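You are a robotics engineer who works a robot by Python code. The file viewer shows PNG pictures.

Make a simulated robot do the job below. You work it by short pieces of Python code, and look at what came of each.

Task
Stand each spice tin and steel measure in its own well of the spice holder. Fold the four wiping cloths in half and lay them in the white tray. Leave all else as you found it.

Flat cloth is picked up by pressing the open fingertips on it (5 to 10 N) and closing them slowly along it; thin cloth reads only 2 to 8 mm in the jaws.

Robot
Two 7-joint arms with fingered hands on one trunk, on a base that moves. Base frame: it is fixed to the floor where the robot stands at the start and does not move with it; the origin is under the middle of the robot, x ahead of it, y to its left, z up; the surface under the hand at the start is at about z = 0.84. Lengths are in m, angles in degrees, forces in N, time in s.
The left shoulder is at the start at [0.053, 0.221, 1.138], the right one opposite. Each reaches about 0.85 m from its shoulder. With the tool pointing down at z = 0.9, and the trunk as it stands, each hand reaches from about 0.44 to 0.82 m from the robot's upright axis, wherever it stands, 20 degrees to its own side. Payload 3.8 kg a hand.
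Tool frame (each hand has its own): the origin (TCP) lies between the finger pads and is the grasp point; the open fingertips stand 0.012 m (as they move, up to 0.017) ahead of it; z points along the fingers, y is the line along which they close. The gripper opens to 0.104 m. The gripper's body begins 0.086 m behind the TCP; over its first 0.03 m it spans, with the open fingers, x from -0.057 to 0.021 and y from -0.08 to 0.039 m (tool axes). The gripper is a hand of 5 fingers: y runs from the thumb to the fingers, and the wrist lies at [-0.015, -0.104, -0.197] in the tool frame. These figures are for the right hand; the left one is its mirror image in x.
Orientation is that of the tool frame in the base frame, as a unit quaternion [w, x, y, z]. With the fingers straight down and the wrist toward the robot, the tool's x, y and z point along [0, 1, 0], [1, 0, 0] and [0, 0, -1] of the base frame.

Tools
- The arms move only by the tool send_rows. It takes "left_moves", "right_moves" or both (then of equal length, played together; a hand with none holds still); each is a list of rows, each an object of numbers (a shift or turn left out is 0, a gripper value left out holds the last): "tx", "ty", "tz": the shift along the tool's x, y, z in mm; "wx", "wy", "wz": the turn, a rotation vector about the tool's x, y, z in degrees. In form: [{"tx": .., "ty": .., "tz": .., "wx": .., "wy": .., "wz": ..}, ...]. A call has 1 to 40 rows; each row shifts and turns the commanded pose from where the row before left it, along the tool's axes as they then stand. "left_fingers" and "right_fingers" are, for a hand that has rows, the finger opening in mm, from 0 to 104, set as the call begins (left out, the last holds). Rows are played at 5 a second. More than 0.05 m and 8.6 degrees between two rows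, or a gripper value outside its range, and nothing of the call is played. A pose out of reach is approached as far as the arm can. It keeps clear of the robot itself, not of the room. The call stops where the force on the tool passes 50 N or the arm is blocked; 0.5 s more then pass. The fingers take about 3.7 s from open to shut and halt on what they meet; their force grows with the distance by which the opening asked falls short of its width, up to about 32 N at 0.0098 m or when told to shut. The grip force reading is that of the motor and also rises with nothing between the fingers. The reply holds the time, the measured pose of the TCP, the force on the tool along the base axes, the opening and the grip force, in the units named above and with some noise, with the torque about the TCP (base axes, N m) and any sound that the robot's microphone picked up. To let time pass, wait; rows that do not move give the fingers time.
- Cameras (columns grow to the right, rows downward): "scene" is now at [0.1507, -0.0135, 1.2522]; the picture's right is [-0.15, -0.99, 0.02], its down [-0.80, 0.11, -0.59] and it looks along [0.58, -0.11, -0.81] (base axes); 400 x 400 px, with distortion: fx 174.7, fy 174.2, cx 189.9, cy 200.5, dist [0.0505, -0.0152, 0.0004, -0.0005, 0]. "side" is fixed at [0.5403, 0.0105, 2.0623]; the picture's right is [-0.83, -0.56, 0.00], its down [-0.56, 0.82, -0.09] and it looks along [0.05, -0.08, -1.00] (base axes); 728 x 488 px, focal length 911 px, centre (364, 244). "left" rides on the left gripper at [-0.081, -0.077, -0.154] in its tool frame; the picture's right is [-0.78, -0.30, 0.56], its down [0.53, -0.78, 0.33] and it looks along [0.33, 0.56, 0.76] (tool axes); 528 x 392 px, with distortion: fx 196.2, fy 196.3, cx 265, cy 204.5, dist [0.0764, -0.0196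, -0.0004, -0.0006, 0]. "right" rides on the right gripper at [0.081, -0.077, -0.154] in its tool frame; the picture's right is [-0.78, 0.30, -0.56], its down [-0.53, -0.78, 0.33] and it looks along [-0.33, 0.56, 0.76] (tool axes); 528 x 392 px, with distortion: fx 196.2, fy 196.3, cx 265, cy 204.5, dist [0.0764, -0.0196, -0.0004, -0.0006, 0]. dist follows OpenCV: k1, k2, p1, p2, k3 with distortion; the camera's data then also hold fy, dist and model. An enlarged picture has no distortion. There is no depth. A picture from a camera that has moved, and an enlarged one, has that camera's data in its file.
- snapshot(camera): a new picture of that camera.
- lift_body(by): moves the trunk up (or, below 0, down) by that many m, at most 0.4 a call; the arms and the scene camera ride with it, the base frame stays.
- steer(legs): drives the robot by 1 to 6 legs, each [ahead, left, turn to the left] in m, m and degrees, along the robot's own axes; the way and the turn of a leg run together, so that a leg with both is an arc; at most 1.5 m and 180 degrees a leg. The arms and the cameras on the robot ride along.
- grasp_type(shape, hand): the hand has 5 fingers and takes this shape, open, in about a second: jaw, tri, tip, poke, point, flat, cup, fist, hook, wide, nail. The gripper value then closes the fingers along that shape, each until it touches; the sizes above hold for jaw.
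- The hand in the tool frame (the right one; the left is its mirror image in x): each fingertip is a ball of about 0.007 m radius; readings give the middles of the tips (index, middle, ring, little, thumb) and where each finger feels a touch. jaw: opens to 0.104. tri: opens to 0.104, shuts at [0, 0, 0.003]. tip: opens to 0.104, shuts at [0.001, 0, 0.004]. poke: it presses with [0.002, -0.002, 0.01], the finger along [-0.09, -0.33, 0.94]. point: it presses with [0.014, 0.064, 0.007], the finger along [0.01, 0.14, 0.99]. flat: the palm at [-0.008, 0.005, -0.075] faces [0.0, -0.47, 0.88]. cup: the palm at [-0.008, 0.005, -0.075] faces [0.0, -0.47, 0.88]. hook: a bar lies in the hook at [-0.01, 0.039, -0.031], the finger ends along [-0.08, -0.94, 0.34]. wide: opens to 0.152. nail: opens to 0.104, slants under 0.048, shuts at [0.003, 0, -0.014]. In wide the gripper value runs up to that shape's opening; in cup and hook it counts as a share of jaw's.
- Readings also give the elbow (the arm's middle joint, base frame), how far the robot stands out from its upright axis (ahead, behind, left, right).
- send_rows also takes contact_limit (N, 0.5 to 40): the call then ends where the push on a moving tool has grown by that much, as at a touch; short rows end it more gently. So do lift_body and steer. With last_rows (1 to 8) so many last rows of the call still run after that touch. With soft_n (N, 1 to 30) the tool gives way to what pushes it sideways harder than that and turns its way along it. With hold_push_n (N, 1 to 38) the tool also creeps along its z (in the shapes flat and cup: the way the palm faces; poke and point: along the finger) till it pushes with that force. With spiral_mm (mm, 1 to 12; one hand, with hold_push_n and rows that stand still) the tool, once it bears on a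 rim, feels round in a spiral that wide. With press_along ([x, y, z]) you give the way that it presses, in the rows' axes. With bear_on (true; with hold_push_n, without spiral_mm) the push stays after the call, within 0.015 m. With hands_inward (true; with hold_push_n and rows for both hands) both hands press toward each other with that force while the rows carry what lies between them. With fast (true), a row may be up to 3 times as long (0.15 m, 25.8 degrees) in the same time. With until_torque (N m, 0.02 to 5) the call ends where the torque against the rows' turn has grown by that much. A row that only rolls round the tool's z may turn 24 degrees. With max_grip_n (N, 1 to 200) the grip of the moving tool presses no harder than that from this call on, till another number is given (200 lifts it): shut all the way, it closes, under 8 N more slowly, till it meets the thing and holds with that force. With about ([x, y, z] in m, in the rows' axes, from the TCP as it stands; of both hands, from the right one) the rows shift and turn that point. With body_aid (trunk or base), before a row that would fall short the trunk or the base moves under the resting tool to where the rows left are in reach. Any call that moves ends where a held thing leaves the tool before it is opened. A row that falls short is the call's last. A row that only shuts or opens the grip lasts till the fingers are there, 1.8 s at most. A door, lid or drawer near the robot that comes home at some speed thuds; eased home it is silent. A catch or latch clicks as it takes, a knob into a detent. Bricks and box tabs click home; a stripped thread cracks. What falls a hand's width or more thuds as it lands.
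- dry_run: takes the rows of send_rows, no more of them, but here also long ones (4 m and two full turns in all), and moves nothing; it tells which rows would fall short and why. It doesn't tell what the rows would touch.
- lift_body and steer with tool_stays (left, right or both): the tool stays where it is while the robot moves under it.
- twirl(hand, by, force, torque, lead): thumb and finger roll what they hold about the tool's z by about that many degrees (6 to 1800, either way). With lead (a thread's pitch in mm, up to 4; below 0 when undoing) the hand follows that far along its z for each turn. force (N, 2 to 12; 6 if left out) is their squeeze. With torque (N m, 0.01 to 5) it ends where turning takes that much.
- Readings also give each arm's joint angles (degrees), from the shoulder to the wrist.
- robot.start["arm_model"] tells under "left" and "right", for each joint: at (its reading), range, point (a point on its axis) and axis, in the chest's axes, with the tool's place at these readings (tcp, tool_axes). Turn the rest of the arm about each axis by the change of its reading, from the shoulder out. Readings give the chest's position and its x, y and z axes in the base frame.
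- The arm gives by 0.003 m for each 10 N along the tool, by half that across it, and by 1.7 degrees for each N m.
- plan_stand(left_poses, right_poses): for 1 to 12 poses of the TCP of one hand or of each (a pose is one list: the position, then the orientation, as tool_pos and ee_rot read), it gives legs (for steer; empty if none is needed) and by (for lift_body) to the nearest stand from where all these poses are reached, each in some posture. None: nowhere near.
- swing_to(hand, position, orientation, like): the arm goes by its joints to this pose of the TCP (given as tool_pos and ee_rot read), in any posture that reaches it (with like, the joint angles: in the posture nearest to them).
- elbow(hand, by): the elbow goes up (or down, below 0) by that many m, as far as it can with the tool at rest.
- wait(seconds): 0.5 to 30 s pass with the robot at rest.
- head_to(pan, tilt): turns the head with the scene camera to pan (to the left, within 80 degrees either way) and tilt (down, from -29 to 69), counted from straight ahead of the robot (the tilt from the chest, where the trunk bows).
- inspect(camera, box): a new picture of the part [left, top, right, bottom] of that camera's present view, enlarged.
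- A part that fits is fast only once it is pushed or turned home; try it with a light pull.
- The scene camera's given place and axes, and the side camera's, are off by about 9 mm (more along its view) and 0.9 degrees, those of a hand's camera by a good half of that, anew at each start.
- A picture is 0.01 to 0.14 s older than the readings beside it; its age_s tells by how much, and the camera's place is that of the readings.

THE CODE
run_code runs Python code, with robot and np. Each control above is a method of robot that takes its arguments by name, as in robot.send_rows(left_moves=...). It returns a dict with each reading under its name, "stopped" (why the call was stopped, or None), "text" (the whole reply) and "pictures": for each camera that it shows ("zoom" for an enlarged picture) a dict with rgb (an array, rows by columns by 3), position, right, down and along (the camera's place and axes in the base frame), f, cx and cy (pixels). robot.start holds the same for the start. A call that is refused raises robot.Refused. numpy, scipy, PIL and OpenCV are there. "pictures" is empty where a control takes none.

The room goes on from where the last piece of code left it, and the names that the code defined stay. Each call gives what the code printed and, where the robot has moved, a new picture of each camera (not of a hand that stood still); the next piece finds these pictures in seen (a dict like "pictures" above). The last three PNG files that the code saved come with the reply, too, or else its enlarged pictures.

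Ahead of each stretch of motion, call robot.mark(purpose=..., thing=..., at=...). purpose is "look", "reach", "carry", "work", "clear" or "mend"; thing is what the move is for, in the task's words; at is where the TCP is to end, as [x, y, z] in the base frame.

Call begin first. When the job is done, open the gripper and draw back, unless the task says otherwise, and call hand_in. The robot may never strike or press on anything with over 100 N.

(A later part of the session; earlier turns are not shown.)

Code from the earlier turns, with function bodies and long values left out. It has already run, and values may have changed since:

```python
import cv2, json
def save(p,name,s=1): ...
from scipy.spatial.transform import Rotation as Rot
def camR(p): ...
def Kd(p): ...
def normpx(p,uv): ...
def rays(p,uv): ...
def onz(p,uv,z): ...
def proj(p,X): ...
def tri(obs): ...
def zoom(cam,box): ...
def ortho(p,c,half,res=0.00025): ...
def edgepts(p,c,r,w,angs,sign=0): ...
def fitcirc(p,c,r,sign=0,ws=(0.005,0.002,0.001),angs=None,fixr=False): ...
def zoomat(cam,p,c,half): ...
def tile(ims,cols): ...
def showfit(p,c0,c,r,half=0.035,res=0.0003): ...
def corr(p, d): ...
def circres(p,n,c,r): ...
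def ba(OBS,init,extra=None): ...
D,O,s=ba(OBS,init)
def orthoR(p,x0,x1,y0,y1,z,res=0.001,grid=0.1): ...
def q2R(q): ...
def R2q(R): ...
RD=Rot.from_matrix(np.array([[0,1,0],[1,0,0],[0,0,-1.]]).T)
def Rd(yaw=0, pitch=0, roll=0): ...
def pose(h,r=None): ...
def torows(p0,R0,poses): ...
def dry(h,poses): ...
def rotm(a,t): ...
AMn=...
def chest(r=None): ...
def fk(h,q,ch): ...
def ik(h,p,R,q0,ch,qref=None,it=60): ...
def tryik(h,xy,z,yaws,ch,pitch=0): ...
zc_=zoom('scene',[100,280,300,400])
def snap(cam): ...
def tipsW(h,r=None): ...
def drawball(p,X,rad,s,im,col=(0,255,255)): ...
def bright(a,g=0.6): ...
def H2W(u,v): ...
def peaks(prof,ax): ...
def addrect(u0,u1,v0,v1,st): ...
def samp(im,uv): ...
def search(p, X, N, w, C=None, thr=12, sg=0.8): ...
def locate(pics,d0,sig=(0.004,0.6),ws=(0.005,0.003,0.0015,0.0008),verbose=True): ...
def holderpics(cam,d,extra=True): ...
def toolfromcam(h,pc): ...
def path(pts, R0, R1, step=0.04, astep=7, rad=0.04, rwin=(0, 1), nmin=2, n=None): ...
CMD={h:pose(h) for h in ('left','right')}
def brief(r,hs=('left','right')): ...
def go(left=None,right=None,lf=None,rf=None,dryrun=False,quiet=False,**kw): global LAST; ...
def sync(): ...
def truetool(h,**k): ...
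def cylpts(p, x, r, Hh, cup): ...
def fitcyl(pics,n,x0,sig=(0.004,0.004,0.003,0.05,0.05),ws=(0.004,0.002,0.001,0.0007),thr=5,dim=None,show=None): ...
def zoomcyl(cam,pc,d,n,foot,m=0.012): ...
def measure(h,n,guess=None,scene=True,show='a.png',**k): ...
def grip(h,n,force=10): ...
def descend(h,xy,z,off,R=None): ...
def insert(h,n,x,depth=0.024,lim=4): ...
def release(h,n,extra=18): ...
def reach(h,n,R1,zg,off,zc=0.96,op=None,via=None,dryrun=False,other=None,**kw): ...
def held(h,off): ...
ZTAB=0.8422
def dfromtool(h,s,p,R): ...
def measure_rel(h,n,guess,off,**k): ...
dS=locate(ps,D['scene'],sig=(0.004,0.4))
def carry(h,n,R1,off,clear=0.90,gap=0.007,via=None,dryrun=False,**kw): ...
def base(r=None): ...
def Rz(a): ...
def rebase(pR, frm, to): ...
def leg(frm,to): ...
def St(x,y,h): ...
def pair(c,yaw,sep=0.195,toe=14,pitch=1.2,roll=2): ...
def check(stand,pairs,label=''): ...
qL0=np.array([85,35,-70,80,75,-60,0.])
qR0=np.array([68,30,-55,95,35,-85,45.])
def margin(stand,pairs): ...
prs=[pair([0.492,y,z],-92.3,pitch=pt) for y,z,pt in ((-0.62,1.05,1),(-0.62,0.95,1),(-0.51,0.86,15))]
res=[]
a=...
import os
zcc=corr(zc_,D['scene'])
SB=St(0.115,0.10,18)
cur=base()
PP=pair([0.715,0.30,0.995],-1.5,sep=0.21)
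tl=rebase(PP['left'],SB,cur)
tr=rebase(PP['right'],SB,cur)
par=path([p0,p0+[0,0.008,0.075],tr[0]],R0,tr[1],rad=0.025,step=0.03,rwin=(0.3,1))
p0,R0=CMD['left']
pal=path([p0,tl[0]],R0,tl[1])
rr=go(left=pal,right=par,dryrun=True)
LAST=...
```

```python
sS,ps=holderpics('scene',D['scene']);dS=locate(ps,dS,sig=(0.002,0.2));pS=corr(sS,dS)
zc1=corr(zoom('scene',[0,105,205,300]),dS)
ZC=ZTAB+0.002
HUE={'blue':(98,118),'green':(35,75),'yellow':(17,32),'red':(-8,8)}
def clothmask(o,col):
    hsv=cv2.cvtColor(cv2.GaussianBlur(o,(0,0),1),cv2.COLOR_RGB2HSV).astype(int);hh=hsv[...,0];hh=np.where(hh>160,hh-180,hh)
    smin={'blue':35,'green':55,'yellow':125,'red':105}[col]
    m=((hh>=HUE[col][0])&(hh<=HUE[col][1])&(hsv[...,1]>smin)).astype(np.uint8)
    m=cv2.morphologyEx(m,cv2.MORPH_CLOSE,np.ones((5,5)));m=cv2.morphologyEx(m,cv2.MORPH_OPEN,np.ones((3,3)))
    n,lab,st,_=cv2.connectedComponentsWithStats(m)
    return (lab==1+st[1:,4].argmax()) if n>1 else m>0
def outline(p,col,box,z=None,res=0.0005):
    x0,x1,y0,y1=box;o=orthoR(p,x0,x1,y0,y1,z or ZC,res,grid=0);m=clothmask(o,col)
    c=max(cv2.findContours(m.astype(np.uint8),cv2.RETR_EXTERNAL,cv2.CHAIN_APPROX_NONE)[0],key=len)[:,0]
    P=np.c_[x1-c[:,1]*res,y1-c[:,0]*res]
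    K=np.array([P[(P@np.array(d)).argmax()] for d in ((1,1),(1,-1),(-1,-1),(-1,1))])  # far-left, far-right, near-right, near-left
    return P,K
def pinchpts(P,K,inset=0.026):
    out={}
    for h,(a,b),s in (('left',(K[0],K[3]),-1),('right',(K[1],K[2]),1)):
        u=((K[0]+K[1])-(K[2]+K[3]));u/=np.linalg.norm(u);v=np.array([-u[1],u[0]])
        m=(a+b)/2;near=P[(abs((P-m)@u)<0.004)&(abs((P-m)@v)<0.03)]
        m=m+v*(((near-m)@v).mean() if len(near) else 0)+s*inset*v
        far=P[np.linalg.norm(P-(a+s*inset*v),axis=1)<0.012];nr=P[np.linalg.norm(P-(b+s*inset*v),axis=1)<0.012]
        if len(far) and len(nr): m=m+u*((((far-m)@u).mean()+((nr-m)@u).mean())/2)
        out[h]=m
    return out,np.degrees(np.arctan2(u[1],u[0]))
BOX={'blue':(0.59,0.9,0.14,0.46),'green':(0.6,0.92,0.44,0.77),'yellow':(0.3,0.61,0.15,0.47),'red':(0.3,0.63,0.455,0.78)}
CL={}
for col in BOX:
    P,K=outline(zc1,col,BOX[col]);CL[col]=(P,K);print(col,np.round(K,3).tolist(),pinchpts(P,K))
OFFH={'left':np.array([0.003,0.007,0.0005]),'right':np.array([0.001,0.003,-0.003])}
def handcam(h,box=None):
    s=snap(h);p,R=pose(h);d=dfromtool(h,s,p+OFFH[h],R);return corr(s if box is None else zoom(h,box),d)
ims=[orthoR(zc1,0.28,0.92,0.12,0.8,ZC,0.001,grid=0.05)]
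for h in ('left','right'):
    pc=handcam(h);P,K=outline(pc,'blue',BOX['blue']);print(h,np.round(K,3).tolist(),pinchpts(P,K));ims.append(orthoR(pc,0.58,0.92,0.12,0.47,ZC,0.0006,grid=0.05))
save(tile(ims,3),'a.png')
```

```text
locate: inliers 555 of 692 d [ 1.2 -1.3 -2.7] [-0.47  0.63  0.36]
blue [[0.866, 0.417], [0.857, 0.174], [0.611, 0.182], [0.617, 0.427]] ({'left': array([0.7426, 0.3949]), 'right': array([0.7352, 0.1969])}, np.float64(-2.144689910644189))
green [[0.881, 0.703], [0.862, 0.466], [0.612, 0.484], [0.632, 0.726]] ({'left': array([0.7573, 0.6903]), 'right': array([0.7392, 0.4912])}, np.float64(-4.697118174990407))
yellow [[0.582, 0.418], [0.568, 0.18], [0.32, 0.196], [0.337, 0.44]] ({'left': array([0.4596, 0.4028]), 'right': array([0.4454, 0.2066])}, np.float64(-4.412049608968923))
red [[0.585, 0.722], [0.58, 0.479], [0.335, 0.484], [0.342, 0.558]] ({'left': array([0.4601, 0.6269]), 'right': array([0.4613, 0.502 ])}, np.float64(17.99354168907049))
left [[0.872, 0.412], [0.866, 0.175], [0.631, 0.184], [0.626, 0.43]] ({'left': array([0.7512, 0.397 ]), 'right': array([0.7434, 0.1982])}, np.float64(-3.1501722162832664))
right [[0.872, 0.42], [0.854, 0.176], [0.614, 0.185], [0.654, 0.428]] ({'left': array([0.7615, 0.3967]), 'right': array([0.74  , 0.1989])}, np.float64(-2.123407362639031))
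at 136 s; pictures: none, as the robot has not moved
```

View /workdir/runs/start0/a.png

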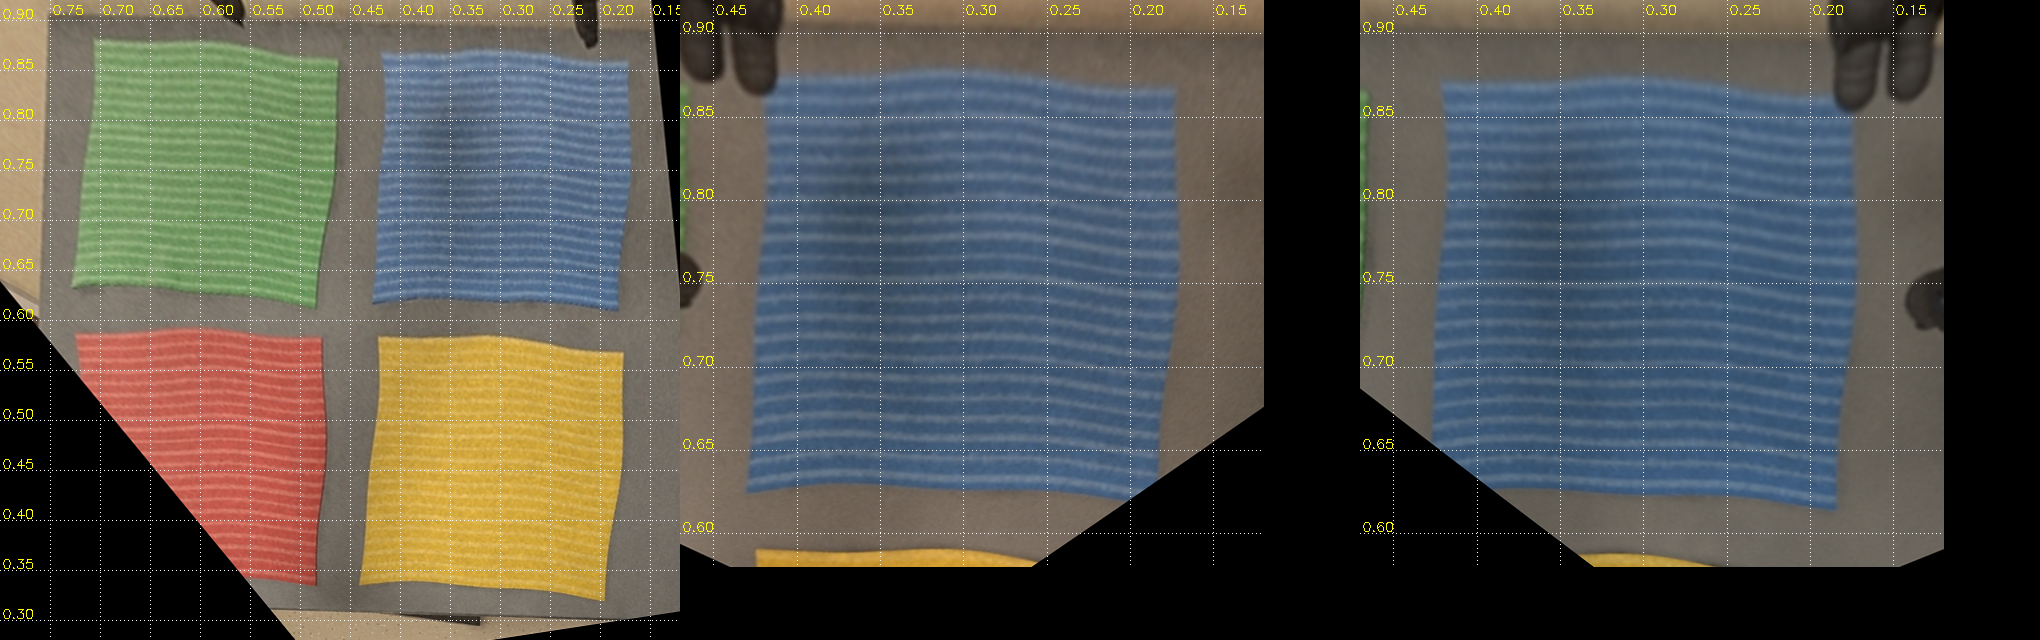

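```python
def pairat(pl,pr,z,toe=14,pitch=1.2,roll=2):
    d=np.array(pl)-np.array(pr);yaw=np.degrees(np.arctan2(-d[0],d[1]))
    P=pair(np.r_[(np.array(pl)+np.array(pr))/2,z],yaw,np.linalg.norm(d),toe,pitch,roll)
    return {h:(P[h][0]-OFFH[h],P[h][1]) for h in P}
def both(P,via=None,**k):
    pa={h:path([CMD[h][0]]+([P[h][0]+via] if via is not None else [])+[P[h][0]],CMD[h][1],P[h][1],**k) for h in P}
    n=max(len(v) for v in pa.values())
    return {h:path([CMD[h][0]]+([P[h][0]+via] if via is not None else [])+[P[h][0]],CMD[h][1],P[h][1],n=n,**k) for h in P}
PP=pairat([0.748,0.396],[0.740,0.198],0.872);pa=both(PP,via=np.array([0,0,0.04]),step=0.03)
rr=go(**pa,dryrun=True)
if 'every row' in rr['text']: go(**pa,lf=54,rf=54)
def handview(col,show='a.png'):
    ims=[];out={}
    for h in ('left','right'):
        pc=handcam(h);b=BOX[col];o=orthoR(pc,*b,ZC,0.0005,grid=0.05);p=pose(h)[0]+OFFH[h]
        cv2.drawMarker(o,(int((b[3]-p[1])/0.0005),int((b[1]-p[0])/0.0005)),(255,0,0),0,20,2);ims.append(o);print(h,'tcp',p)
    save(tile(ims,2),show)
handview('blue')
```

```text
7 rows; ['every row is in reach']
left off by [-0.8  2.6 -0.4] 0.5
right off by [-0.2  2.6  0.2] 0.2
t 137.4 stopped: None
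left [0.7442, 0.3916, 0.8711] F [0.0, -0.3, 0.5] open 0.053 grip 0.0 q [82.6, 26.7, -74.5, 61.7, 77.0, -52.0, -1.5] elb [0.322, 0.5031, 1.0719]
right [0.7388, 0.1976, 0.8752] F [0.2, 0.1, -0.1] open 0.0544 grip 0.0 q [62.0, 25.5, -52.6, 90.4, 26.6, -82.1, 53.0] elb [0.4879, -0.129, 0.9909]
   left joints allow a turn about the tool's z of : [30.0, -100.0]
   right joints allow a turn about the tool's z of : [90.0, -110.0]
left tcp [0.7472 0.3986 0.8716]
right tcp [0.7398 0.2006 0.8722]
at 137 s; pictures: scene, right, left, side, a.png
```

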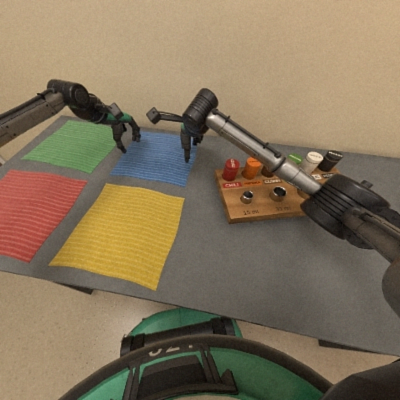

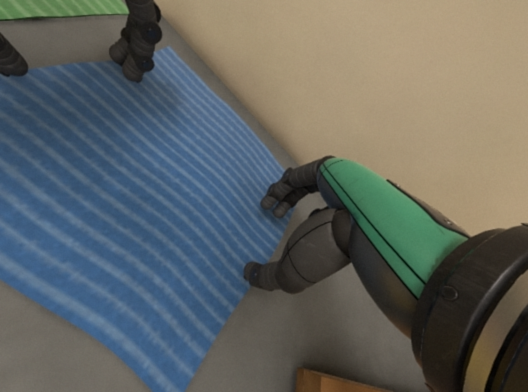

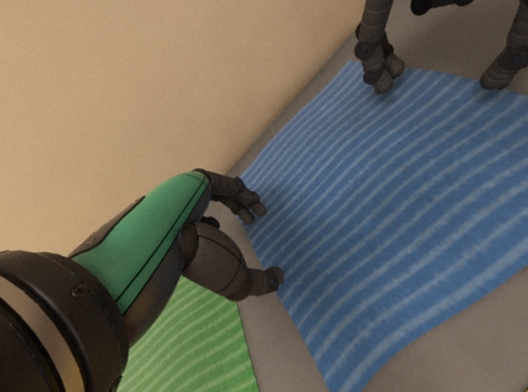

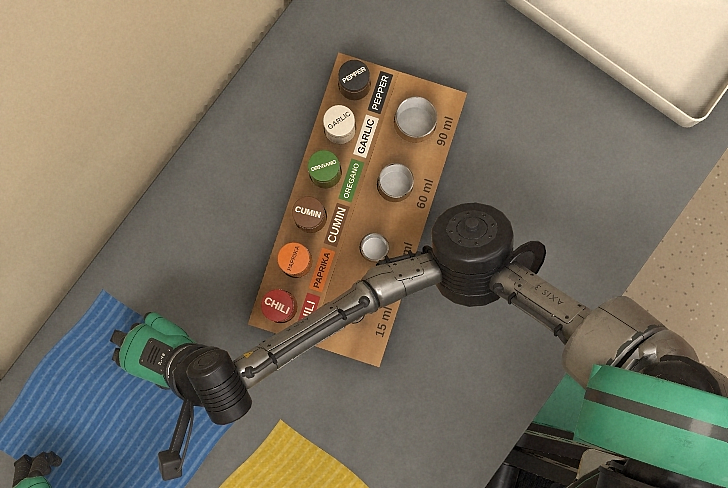

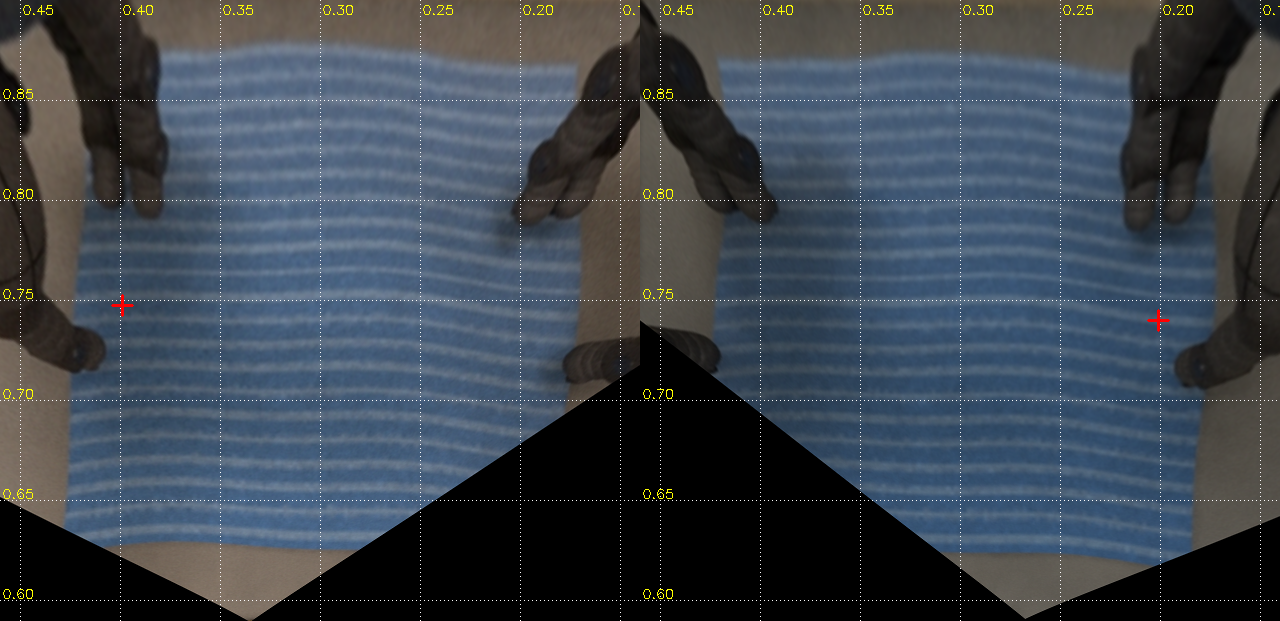

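```python
PP=pairat([0.7505,0.397],[0.7403,0.2006],0.8575);pa=both(PP,step=0.01)
go(**pa,quiet=True)
robot.mark(purpose='work',thing='blue wiping cloth',at=[0.745,0.30,0.853])
r=go(left=[CMD['left']]*4,right=[CMD['right']]*4,hold_push_n=7)
print(r['left_fingertips'],r['right_fingertips'])
```

```text
left off by [-0.2 -0.7 -5.7] 0.2
right off by [-0.7  0.4 -5.3] 0.2
t 139.5 stopped: None
left [0.7473, 0.3893, 0.8513] F [0.5, 0.7, 7.1] open 0.0527 grip 0.0 q [81.2, 24.7, -74.6, 58.5, 76.5, -50.5, -3.6] elb [0.3273, 0.4949, 1.064]
right [0.7386, 0.198, 0.8552] F [0.3, -0.5, 6.5] open 0.0544 grip 0.0 q [61.2, 25.6, -54.6, 89.2, 25.2, -79.9, 54.9] elb [0.4851, -0.129, 0.987]
   left_mean force : [0.17, 0.08, 3.2]
   right_mean force : [-0.04, -0.12, 3.5]
   left joints allow a turn about the tool's z of : [30.0, -90.0]
   right joints allow a turn about the tool's z of : [90.0, -110.0]
[[-0.0096, 0.0345, 0.0045], [0.0085, 0.0342, 0.0039], [0.0247, -0.0074, -0.0551], [0.0362, -0.0076, -0.0627], [0.0017, -0.0345, 0.0033]] [[0.0089, 0.0337, 0.0037], [-0.0089, 0.035, 0.0041], [-0.025, -0.0064, -0.0551], [-0.0364, -0.0074, -0.0616], [0.0004, -0.0351, 0.0032]]
at 139 s; pictures: scene, right, left, side
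```

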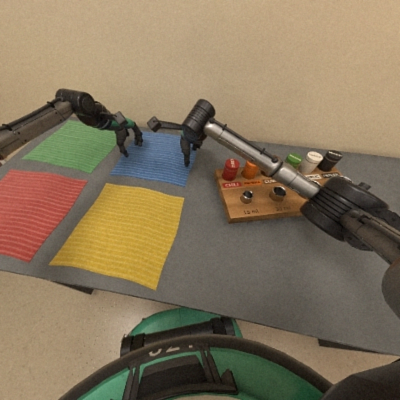

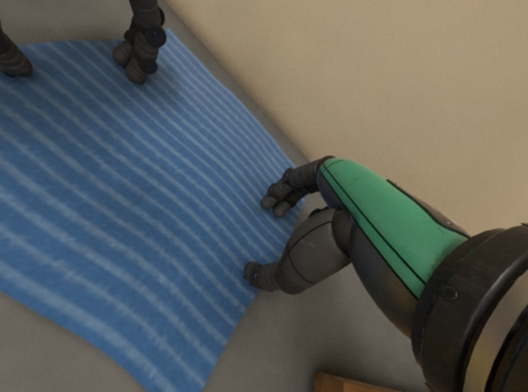

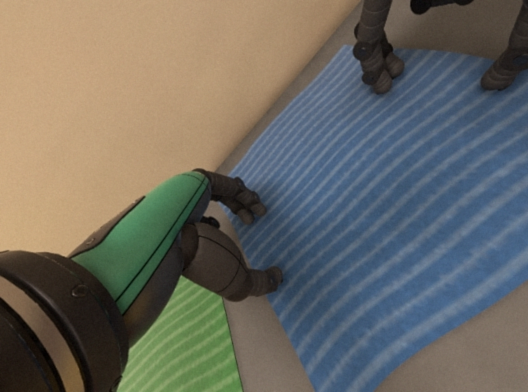

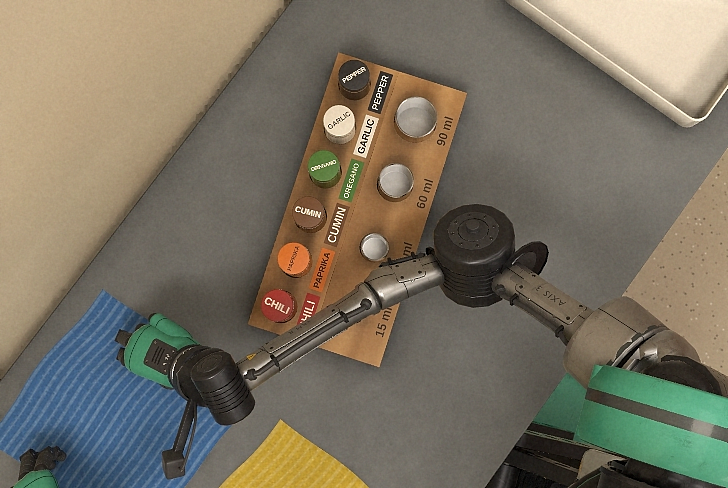

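```python
r=go(left=[CMD['left']]*11,right=[CMD['right']]*11,hold_push_n=7,lf=0,rf=0,max_grip_n=25)
print(r['left_fingertips'],r['right_fingertips'])
save(tile([zoom('left',[190,150,370,330])['rgb'],zoom('right',[160,150,340,330])['rgb'],zoom('scene',[95,110,215,200])['rgb']],3),'a.png',1.3)
```

```text
left off by [ 0.9 -2.5 -0.6] 0.6
t 144.8 stopped: None
left [0.7482, 0.3868, 0.8507] F [0.8, -2.4, 7.8] open 0.0 grip 25.7 q [80.9, 24.7, -74.5, 58.9, 76.3, -49.9, -3.5] elb [0.3259, 0.495, 1.0631]
right [0.7385, 0.1983, 0.8552] F [1.0, 0.8, 6.2] open 0.0 grip 24.6 q [61.1, 25.6, -54.6, 89.4, 24.8, -79.8, 55.1] elb [0.4852, -0.129, 0.986]
   left_mean force : [1.23, -2.09, 7.37]
   right_mean force : [0.31, 0.68, 7.16]
   left joints allow a turn about the tool's z of : [30.0, -90.0]
   right joints allow a turn about the tool's z of : [90.0, -110.0]
[[-0.0078, -0.002, 0.0035], [0.0094, 0.0055, 0.0039], [0.0241, -0.0047, -0.0668], [0.0365, -0.0061, -0.0715], [0.0001, -0.0058, 0.0005]] [[0.0079, -0.0043, 0.0018], [-0.0088, -0.0031, 0.002], [-0.0245, -0.0043, -0.0665], [-0.0371, -0.0053, -0.0705], [0.0008, -0.018, 0.0031]]
at 145 s; pictures: scene, right, left, side
```

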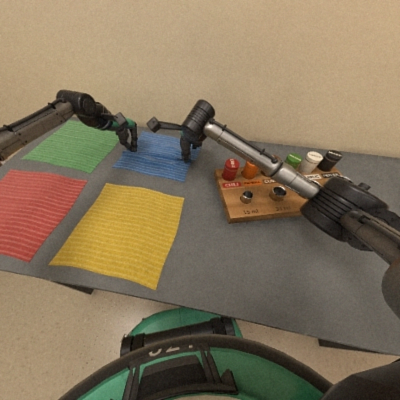

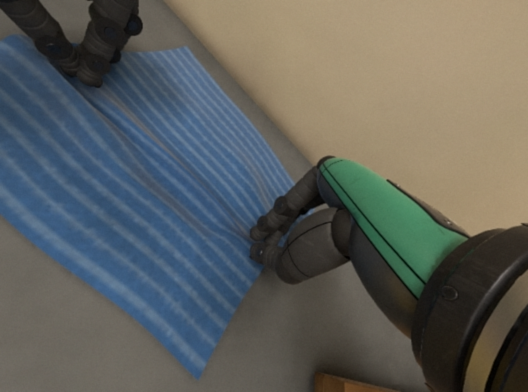

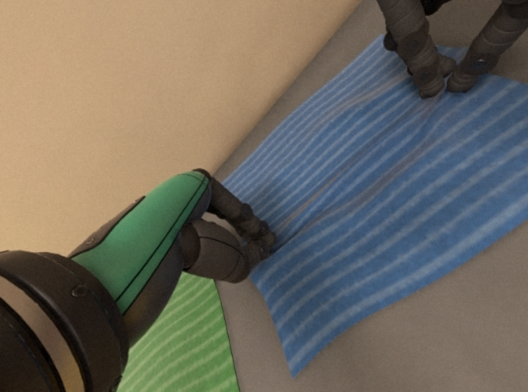

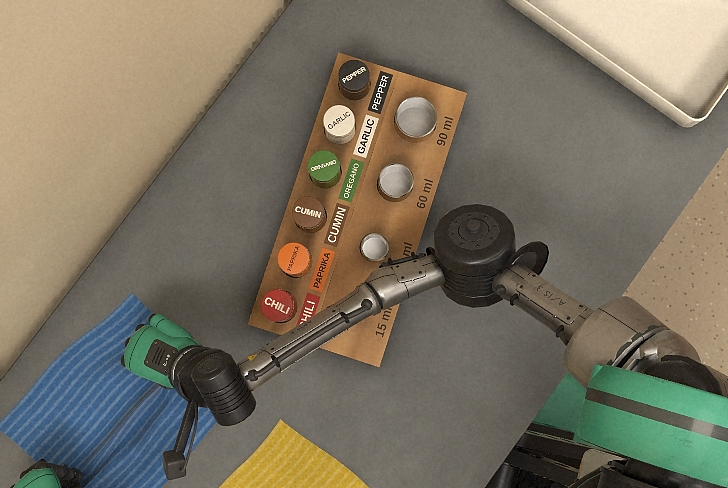

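View /workdir/runs/start0/a.png

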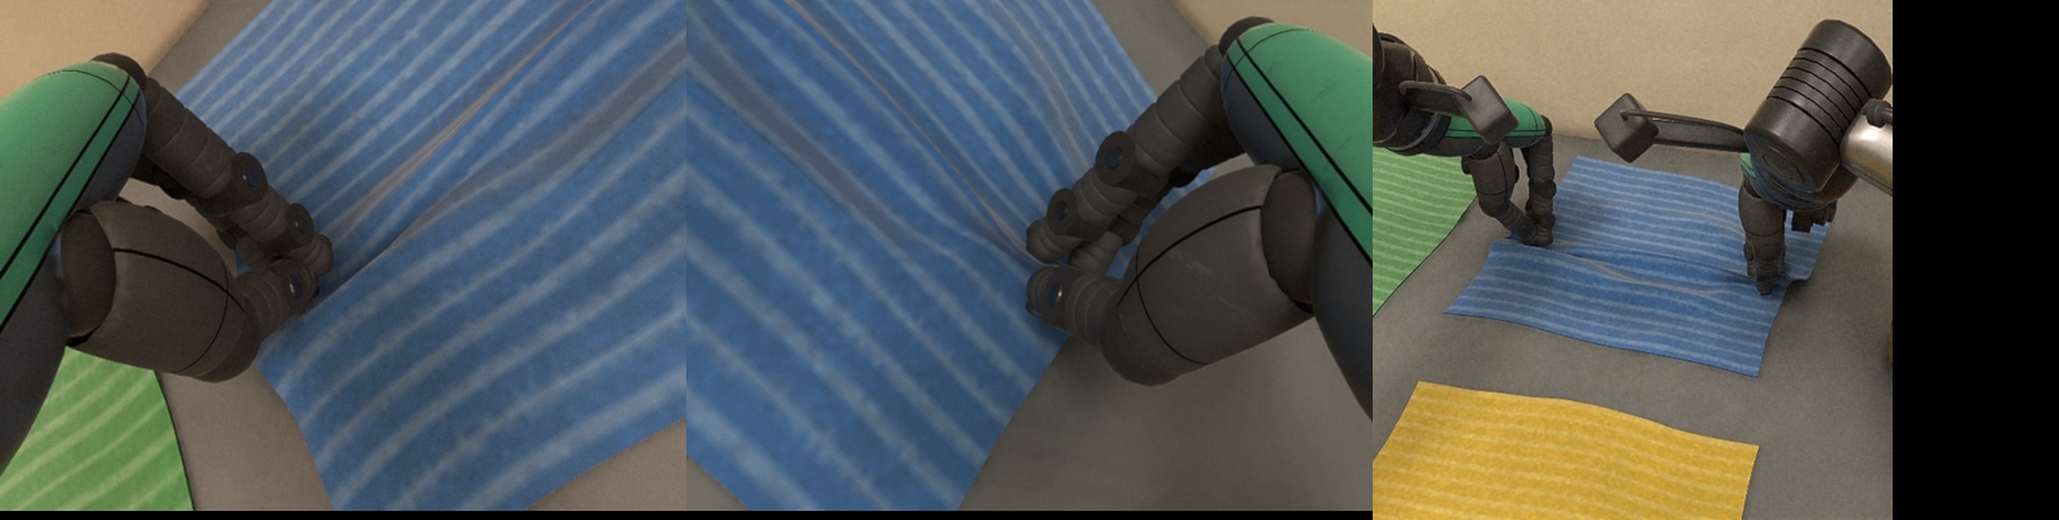

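```python
robot.mark(purpose='work',thing='blue wiping cloth',at=[0.74,0.30,1.0])
P1={h:(CMD[h][0]+[0,0,0.06],CMD[h][1]) for h in CMD}
r=go(**both(P1,step=0.015))
print(r['left_fingertips'],r['right_fingertips'])
save(zoom('scene',[85,90,225,200]),'b.png',2.2)
```

```text
left off by [-0.5  1.6 -5.9] 0.5
right off by [ 1.  -0.2 -4.8] 0.2
t 147.1 stopped: None
left [0.7477, 0.3884, 0.9048] F [-0.1, 0.1, 0.3] open 0.0 grip 24.5 q [85.0, 26.0, -72.3, 62.0, 76.4, -56.2, -1.3] elb [0.3269, 0.502, 1.084]
right [0.7395, 0.1981, 0.9104] F [-0.1, 0.3, 0.0] open 0.0 grip 25.1 q [65.3, 25.1, -51.6, 91.6, 27.9, -86.4, 52.9] elb [0.4959, -0.1239, 1.0039]
   left joints allow a turn about the tool's z of : [30.0, -100.0]
   right joints allow a turn about the tool's z of : [100.0, -120.0]
[[-0.0078, -0.002, 0.0035], [0.0099, 0.0042, 0.0043], [0.0241, -0.0047, -0.0668], [0.0365, -0.0061, -0.0715], [0.0004, -0.0061, -0.0002]] [[0.0081, -0.0023, 0.0021], [-0.0088, -0.0031, 0.002], [-0.0245, -0.0043, -0.0665], [-0.0371, -0.0053, -0.0705], [0.001, -0.0164, 0.0025]]
at 147 s; pictures: scene, right, left, side, b.png
```

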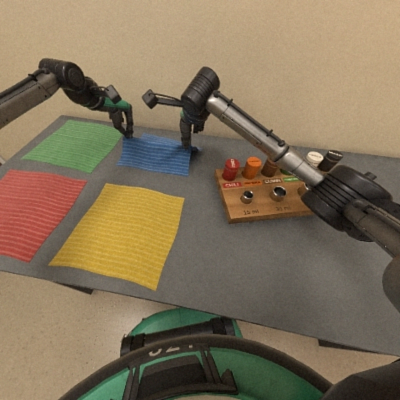

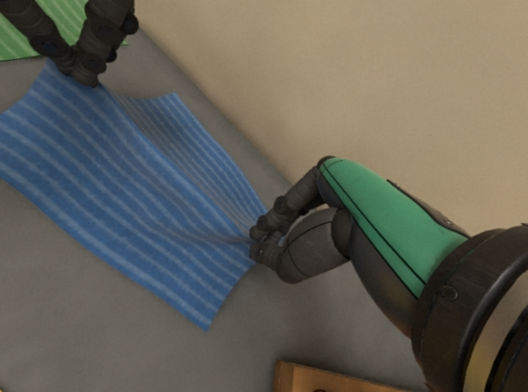

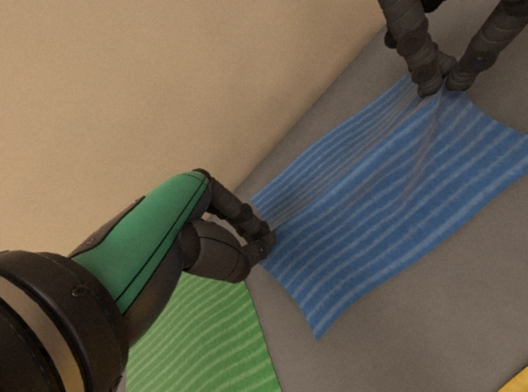

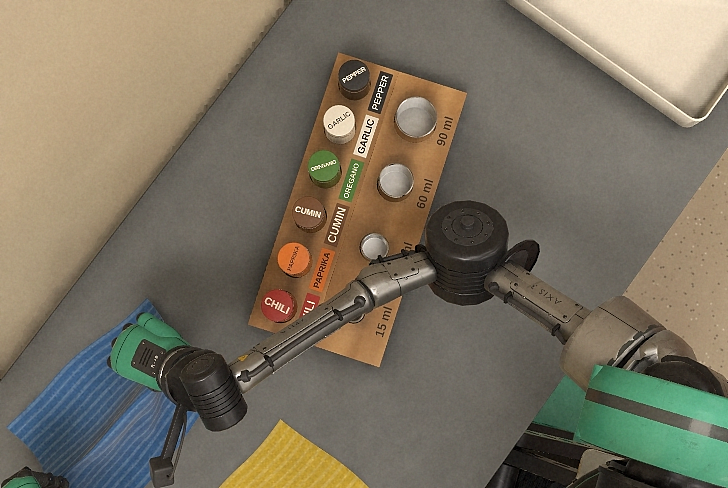

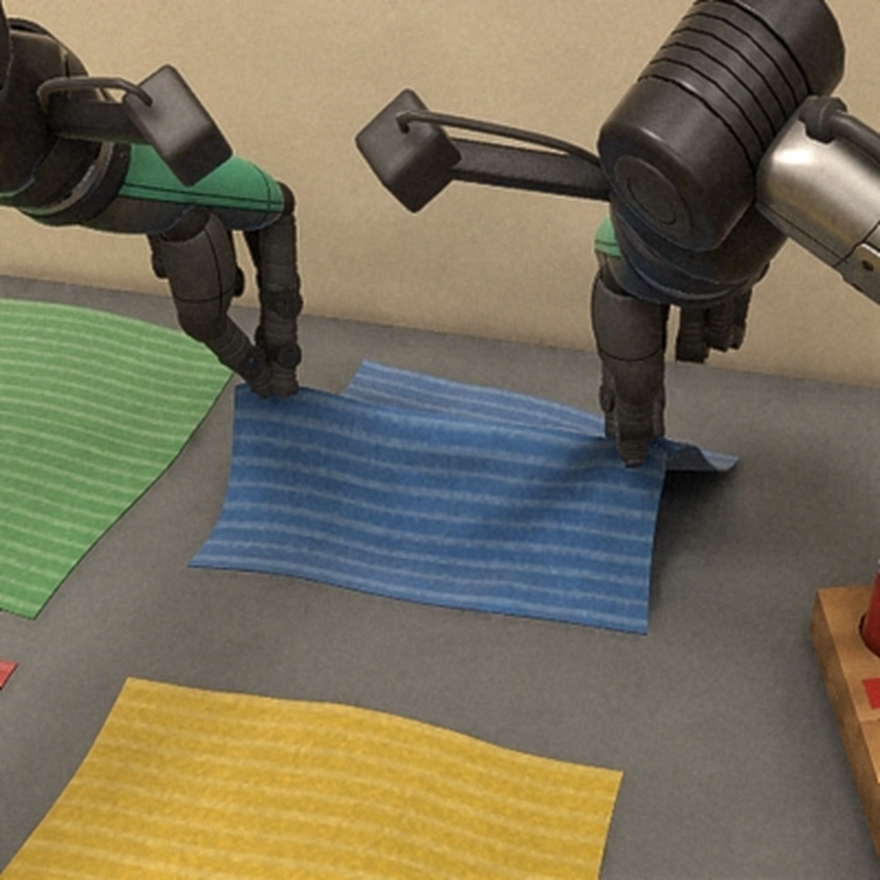

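```python
def pairframe(P=None):
    P=P or CMD;a=P['left'][0]+OFFH['left'];b=P['right'][0]+OFFH['right'];d=a-b
    c=(a+b)/2;Q=Rz(np.degrees(np.arctan2(-d[0],d[1])))
    return c,Q,{h:(Q.inv().apply(P[h][0]+OFFH[h]-c),Q.inv()*P[h][1]) for h in P}
def Qp(yaw,pitch=0): return Rz(yaw)*Rot.from_euler('y',-pitch,degrees=True)
def frompair(seq,rel):
    return {h:[(c+Q.apply(rel[h][0])-OFFH[h],Q*rel[h][1]) for c,Q in seq] for h in rel}
ST=St(0.05,-0.15,-63)
c0,Q0,REL=pairframe()
for h in REL: REL[h]=(REL[h][0]*[1,1,0],REL[h][1])
hov=(np.array([0.492,-0.60,1.085]),Qp(-92.3));he=rebase(hov,ST,base());print(c0,he[0],he[1].as_euler('zyx',degrees=True))
seq=path([c0,np.r_[c0[:2],1.02],he[0]],Q0,he[1],step=0.025,rad=0.05,rwin=(0.35,1))
pa=frompair(seq,REL);rr=go(**pa,dryrun=True)
lg=leg(base(),ST);print(lg)
def sweep(lg,pts):
    b=base();out=[]
    for t in np.linspace(0,1,9):
        th=np.radians(lg[2])*t;V=np.eye(2) if abs(th)<1e-4 else np.array([[np.sin(th),-(1-np.cos(th))],[1-np.cos(th),np.sin(th)]])/th
        s=(b[0]+Rz(b[1]).apply(np.r_[V@(np.array(lg[:2])*t),0]),b[1]+lg[2]*t)
        out.append(np.r_[s[0][:2],np.concatenate([rebase((p_,RD),b,s)[0][:2] for p_ in pts])])
    return np.round(out,3)
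print(sweep(lg,[pa['left'][-1][0],pa['right'][-1][0]]))
if 'every row' in rr['text']:
    robot.mark(purpose='carry',thing='blue wiping cloth',at=[0.492,-0.52,0.86])
    go(**pa);save(zoom('scene',[60,40,260,200]),'b.png',2.2)
```

```text
[0.7456 0.2983 0.9063] [0.6349 0.4549 1.085 ] [-11.8   0.   -0. ]
15 rows; ['every row is in reach']
[0.033972294090449565, -0.27247912035836863, -80.5]
[[ 0.118  0.093  0.652  0.543  0.614  0.357]
 [ 0.13   0.061  0.734  0.411  0.664  0.234]
 [ 0.135  0.027  0.791  0.266  0.692  0.104]
 [ 0.135 -0.007  0.822  0.113  0.696 -0.029]
 [ 0.129 -0.041  0.827 -0.042  0.677 -0.16 ]
 [ 0.117 -0.073  0.804 -0.196  0.636 -0.286]
 [ 0.099 -0.102  0.754 -0.344  0.573 -0.403]
 [ 0.077 -0.128  0.679 -0.481  0.491 -0.507]
 [ 0.05  -0.15   0.582 -0.602  0.392 -0.596]]
t 151.4 stopped: None
left [0.6525, 0.5433, 1.0857] F [0.1, -0.2, 0.2] open 0.0 grip 25.0 q [98.4, 44.0, -62.4, 62.1, 94.8, -80.5, -25.1] elb [0.2629, 0.5672, 1.154]
right [0.6143, 0.3561, 1.0873] F [-0.3, 0.5, -0.3] open 0.0 grip 25.4 q [102.8, -1.2, -70.7, 75.2, 49.2, -105.5, 80.2] elb [0.5021, 0.0209, 1.172]
   left joints allow a turn about the tool's z of : [30.0, -140.0]
   right joints allow a turn about the tool's z of : [50.0, -130.0]
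at 151 s; pictures: scene, right, left, side, b.png
```

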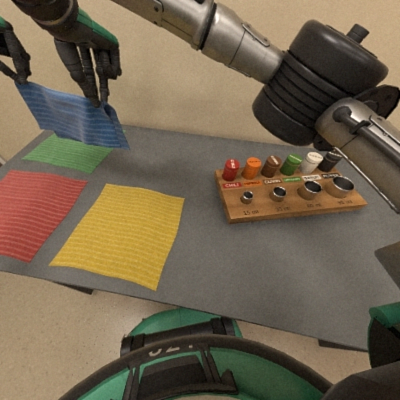

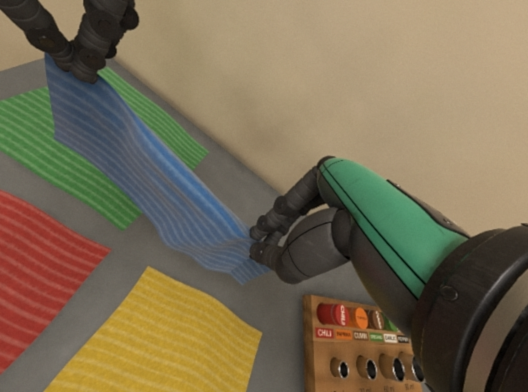

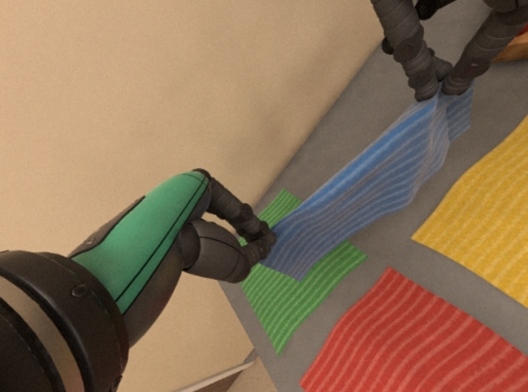

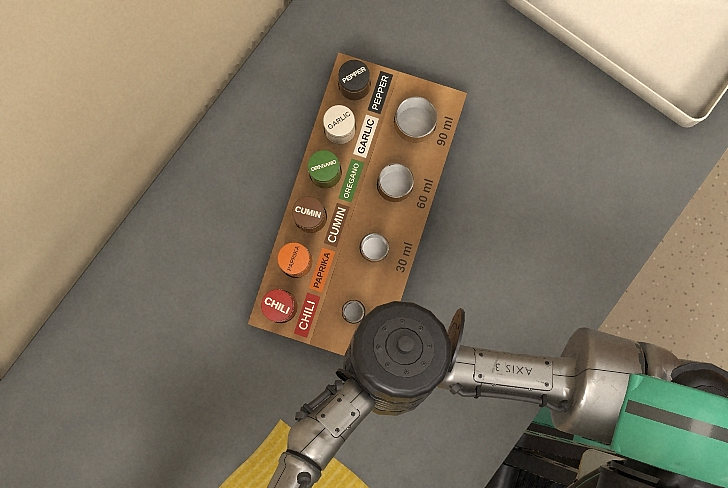

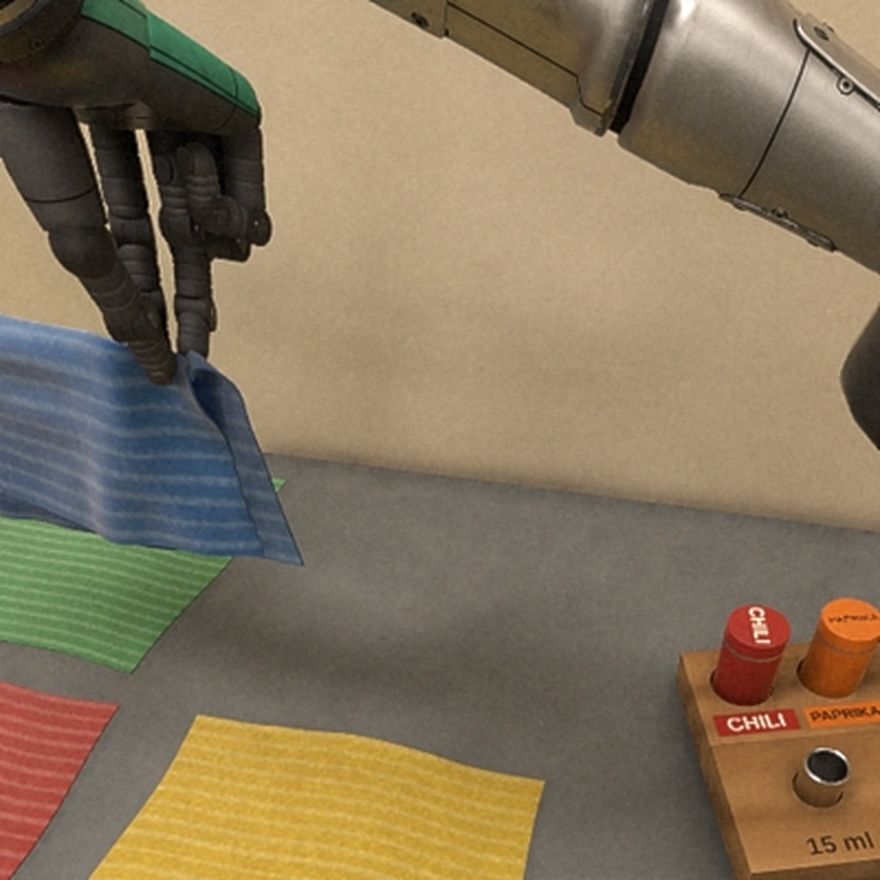

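```python
def sweep(legs,pts):
    b=base();s0=b;out=[]
    for lg in legs:
      for t in np.linspace(0.2,1,5):
        th=np.radians(lg[2])*t;V=np.eye(2) if abs(th)<1e-4 else np.array([[np.sin(th),-(1-np.cos(th))],[1-np.cos(th),np.sin(th)]])/th
        s=(s0[0]+Rz(s0[1]).apply(np.r_[V@(np.array(lg[:2])*t),0]),s0[1]+lg[2]*t)
        out.append(np.r_[s[0][:2],s[1],np.concatenate([rebase((p_,RD),b,s)[0][:2] for p_ in pts])])
      s0=s
    return np.round(out,3)
mid=St(0.055,-0.02,-22);lgs=[leg(base(),mid),leg(mid,ST)];sw=sweep(lgs,[CMD['left'][0],CMD['right'][0]]);print(lgs,sw[:,3].max())
if sw[:,3].max()<0.80:
    LAST=robot.steer(legs=lgs);sync();brief(LAST);print(LAST['robot x, y, heading'])
```

```text
[[-0.059784049019083144, -0.11791121994976439, -39.5], [0.08596272962475951, -0.10137309010042773, -41.0]] 0.764
t 156.5 stopped: None
left [0.5899, -0.5917, 1.0855] F [-0.2, 0.0, 0.2] open 0.0 grip 25.0 q [98.3, 44.1, -62.3, 62.3, 94.7, -80.5, -25.0] elb [0.5421, -0.2039, 1.1529]
right [0.3998, -0.5893, 1.0869] F [0.2, 0.2, 0.0] open 0.0 grip 24.9 q [102.8, -1.2, -70.7, 75.2, 49.2, -105.5, 80.2] elb [0.0499, -0.5401, 1.172]
[0.0544, -0.1509, -61.8]
at 156 s; pictures: scene, right, left, side
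```

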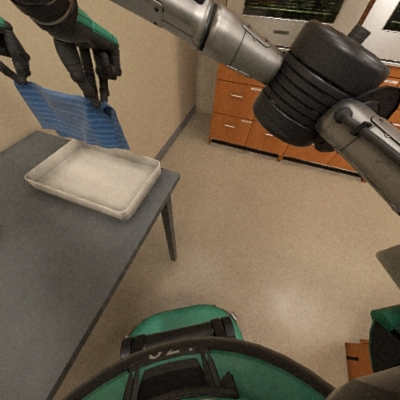

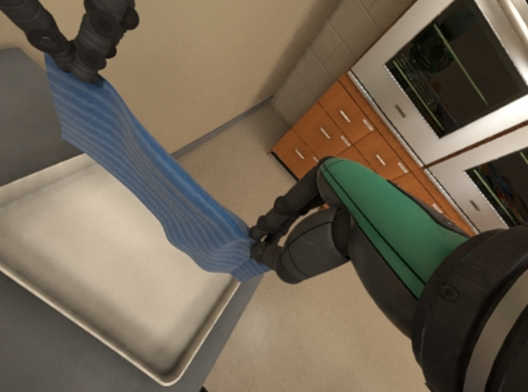

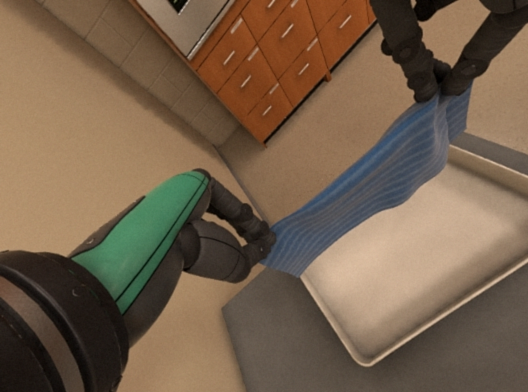

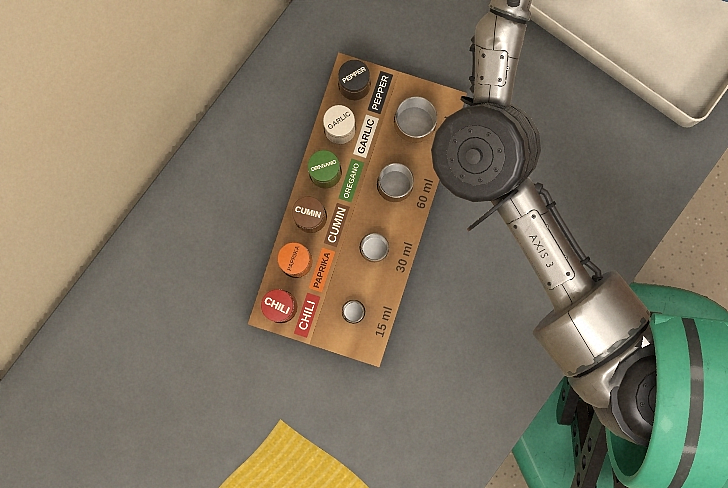

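```python
sc_=corr(snap('scene'),dS)
print('orange thing',onz(sc_,[346,343],0.0),onz(sc_,[346,343],0.4),'cabinets',onz(sc_,[212,143],0),onz(sc_,[360,183],0))
zt=corr(zoom('scene',[0,60,190,235]),dS);save(zt,'a.png',2.5)
ims=[orthoR(p_,0.28,0.72,-0.74,-0.38,0.886,0.0007,grid=0.05) for p_ in (zt,handcam('left'),handcam('right'))]
save(tile(ims,3),'b.png')
```

```text
orange thing [-0.7593 -0.5342  0.    ] [-0.4828 -0.4558  0.4   ] cabinets [ 0.4051 -2.0287  0.    ] [-1.0882 -1.92    0.    ]
at 159 s; pictures: a.png, b.png
```

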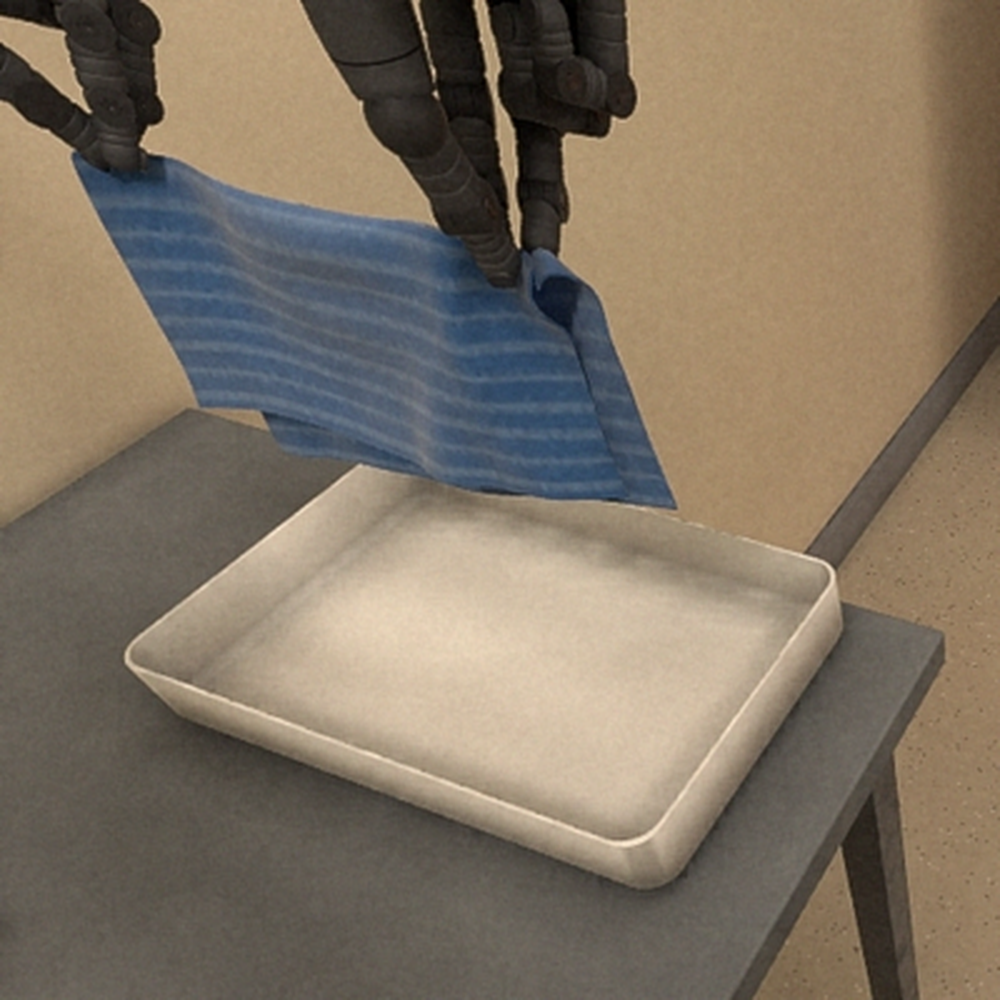

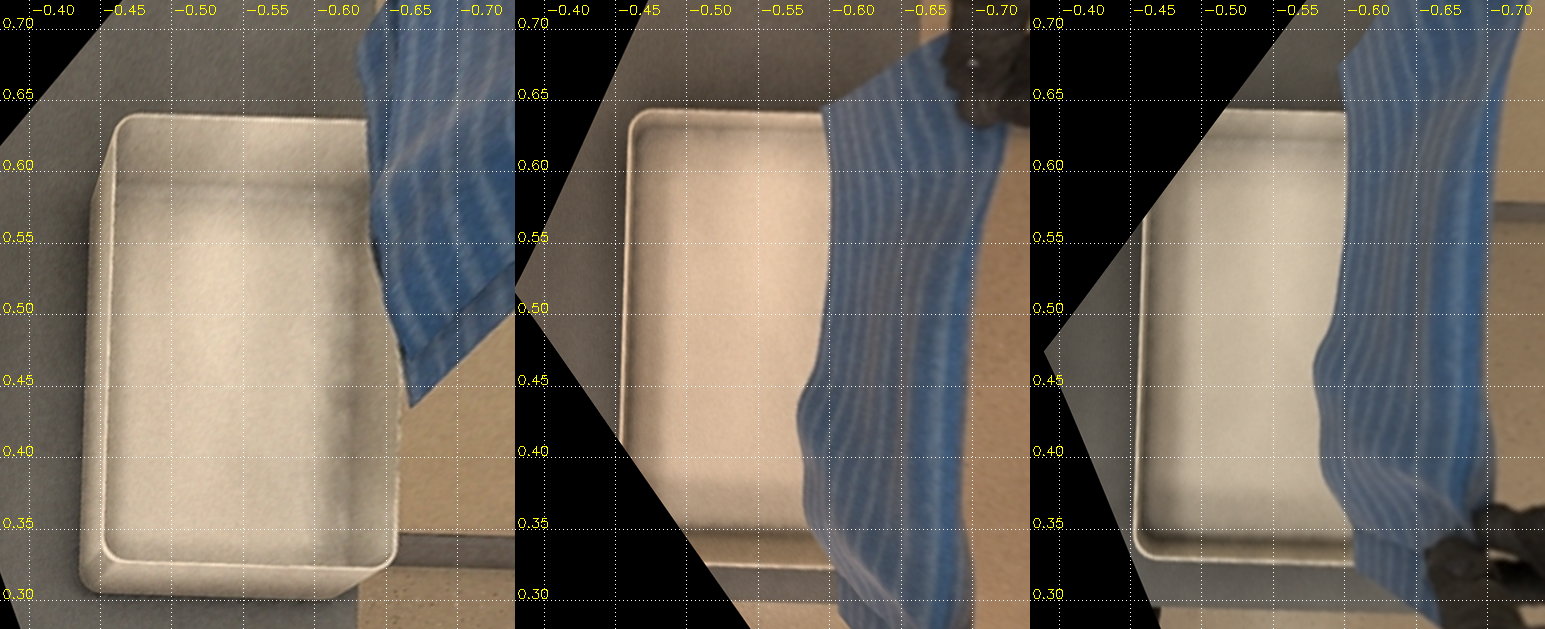

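```python
hl=handcam('left');hr=handcam('right')
print('near layer left',tri([(zt,np.array([197,406])/2.5),(hr,[62,139])]))
print('near layer left (L)',tri([(zt,np.array([197,406])/2.5),(hl,[300,279])]))
print('far layer right',tri([(zt,np.array([677,509])/2.5),(hl,[467,131])]))
print('top left',tri([(zt,np.array([73,156])/2.5),(hr,[45,54])]))
print(CMD['left'][0]+OFFH['left'],CMD['right'][0]+OFFH['right'])
save(tile([zoom('left',[230,60,500,300])['rgb'],zoom('right',[30,40,300,300])['rgb']],2),'a.png',1.6)
```

```text
near layer left (array([ 0.6221, -0.5718,  0.9681]), [np.float64(0.004864458429789635), np.float64(0.004864458429789597)])
near layer left (L) (array([ 0.6177, -0.5676,  0.9717]), [np.float64(0.003383743733194322), np.float64(0.003383743733194362)])
far layer right (array([ 0.3548, -0.573 ,  0.9764]), [np.float64(0.001239130106887934), np.float64(0.0012391301068880342)])
top left (array([ 0.6073, -0.5769,  1.0796]), [np.float64(0.0007046142179163163), np.float64(0.0007046142179164385)])
[ 0.5929 -0.5847  1.086 ] [ 0.4008 -0.5863  1.0839]
at 159 s; pictures: a.png
```

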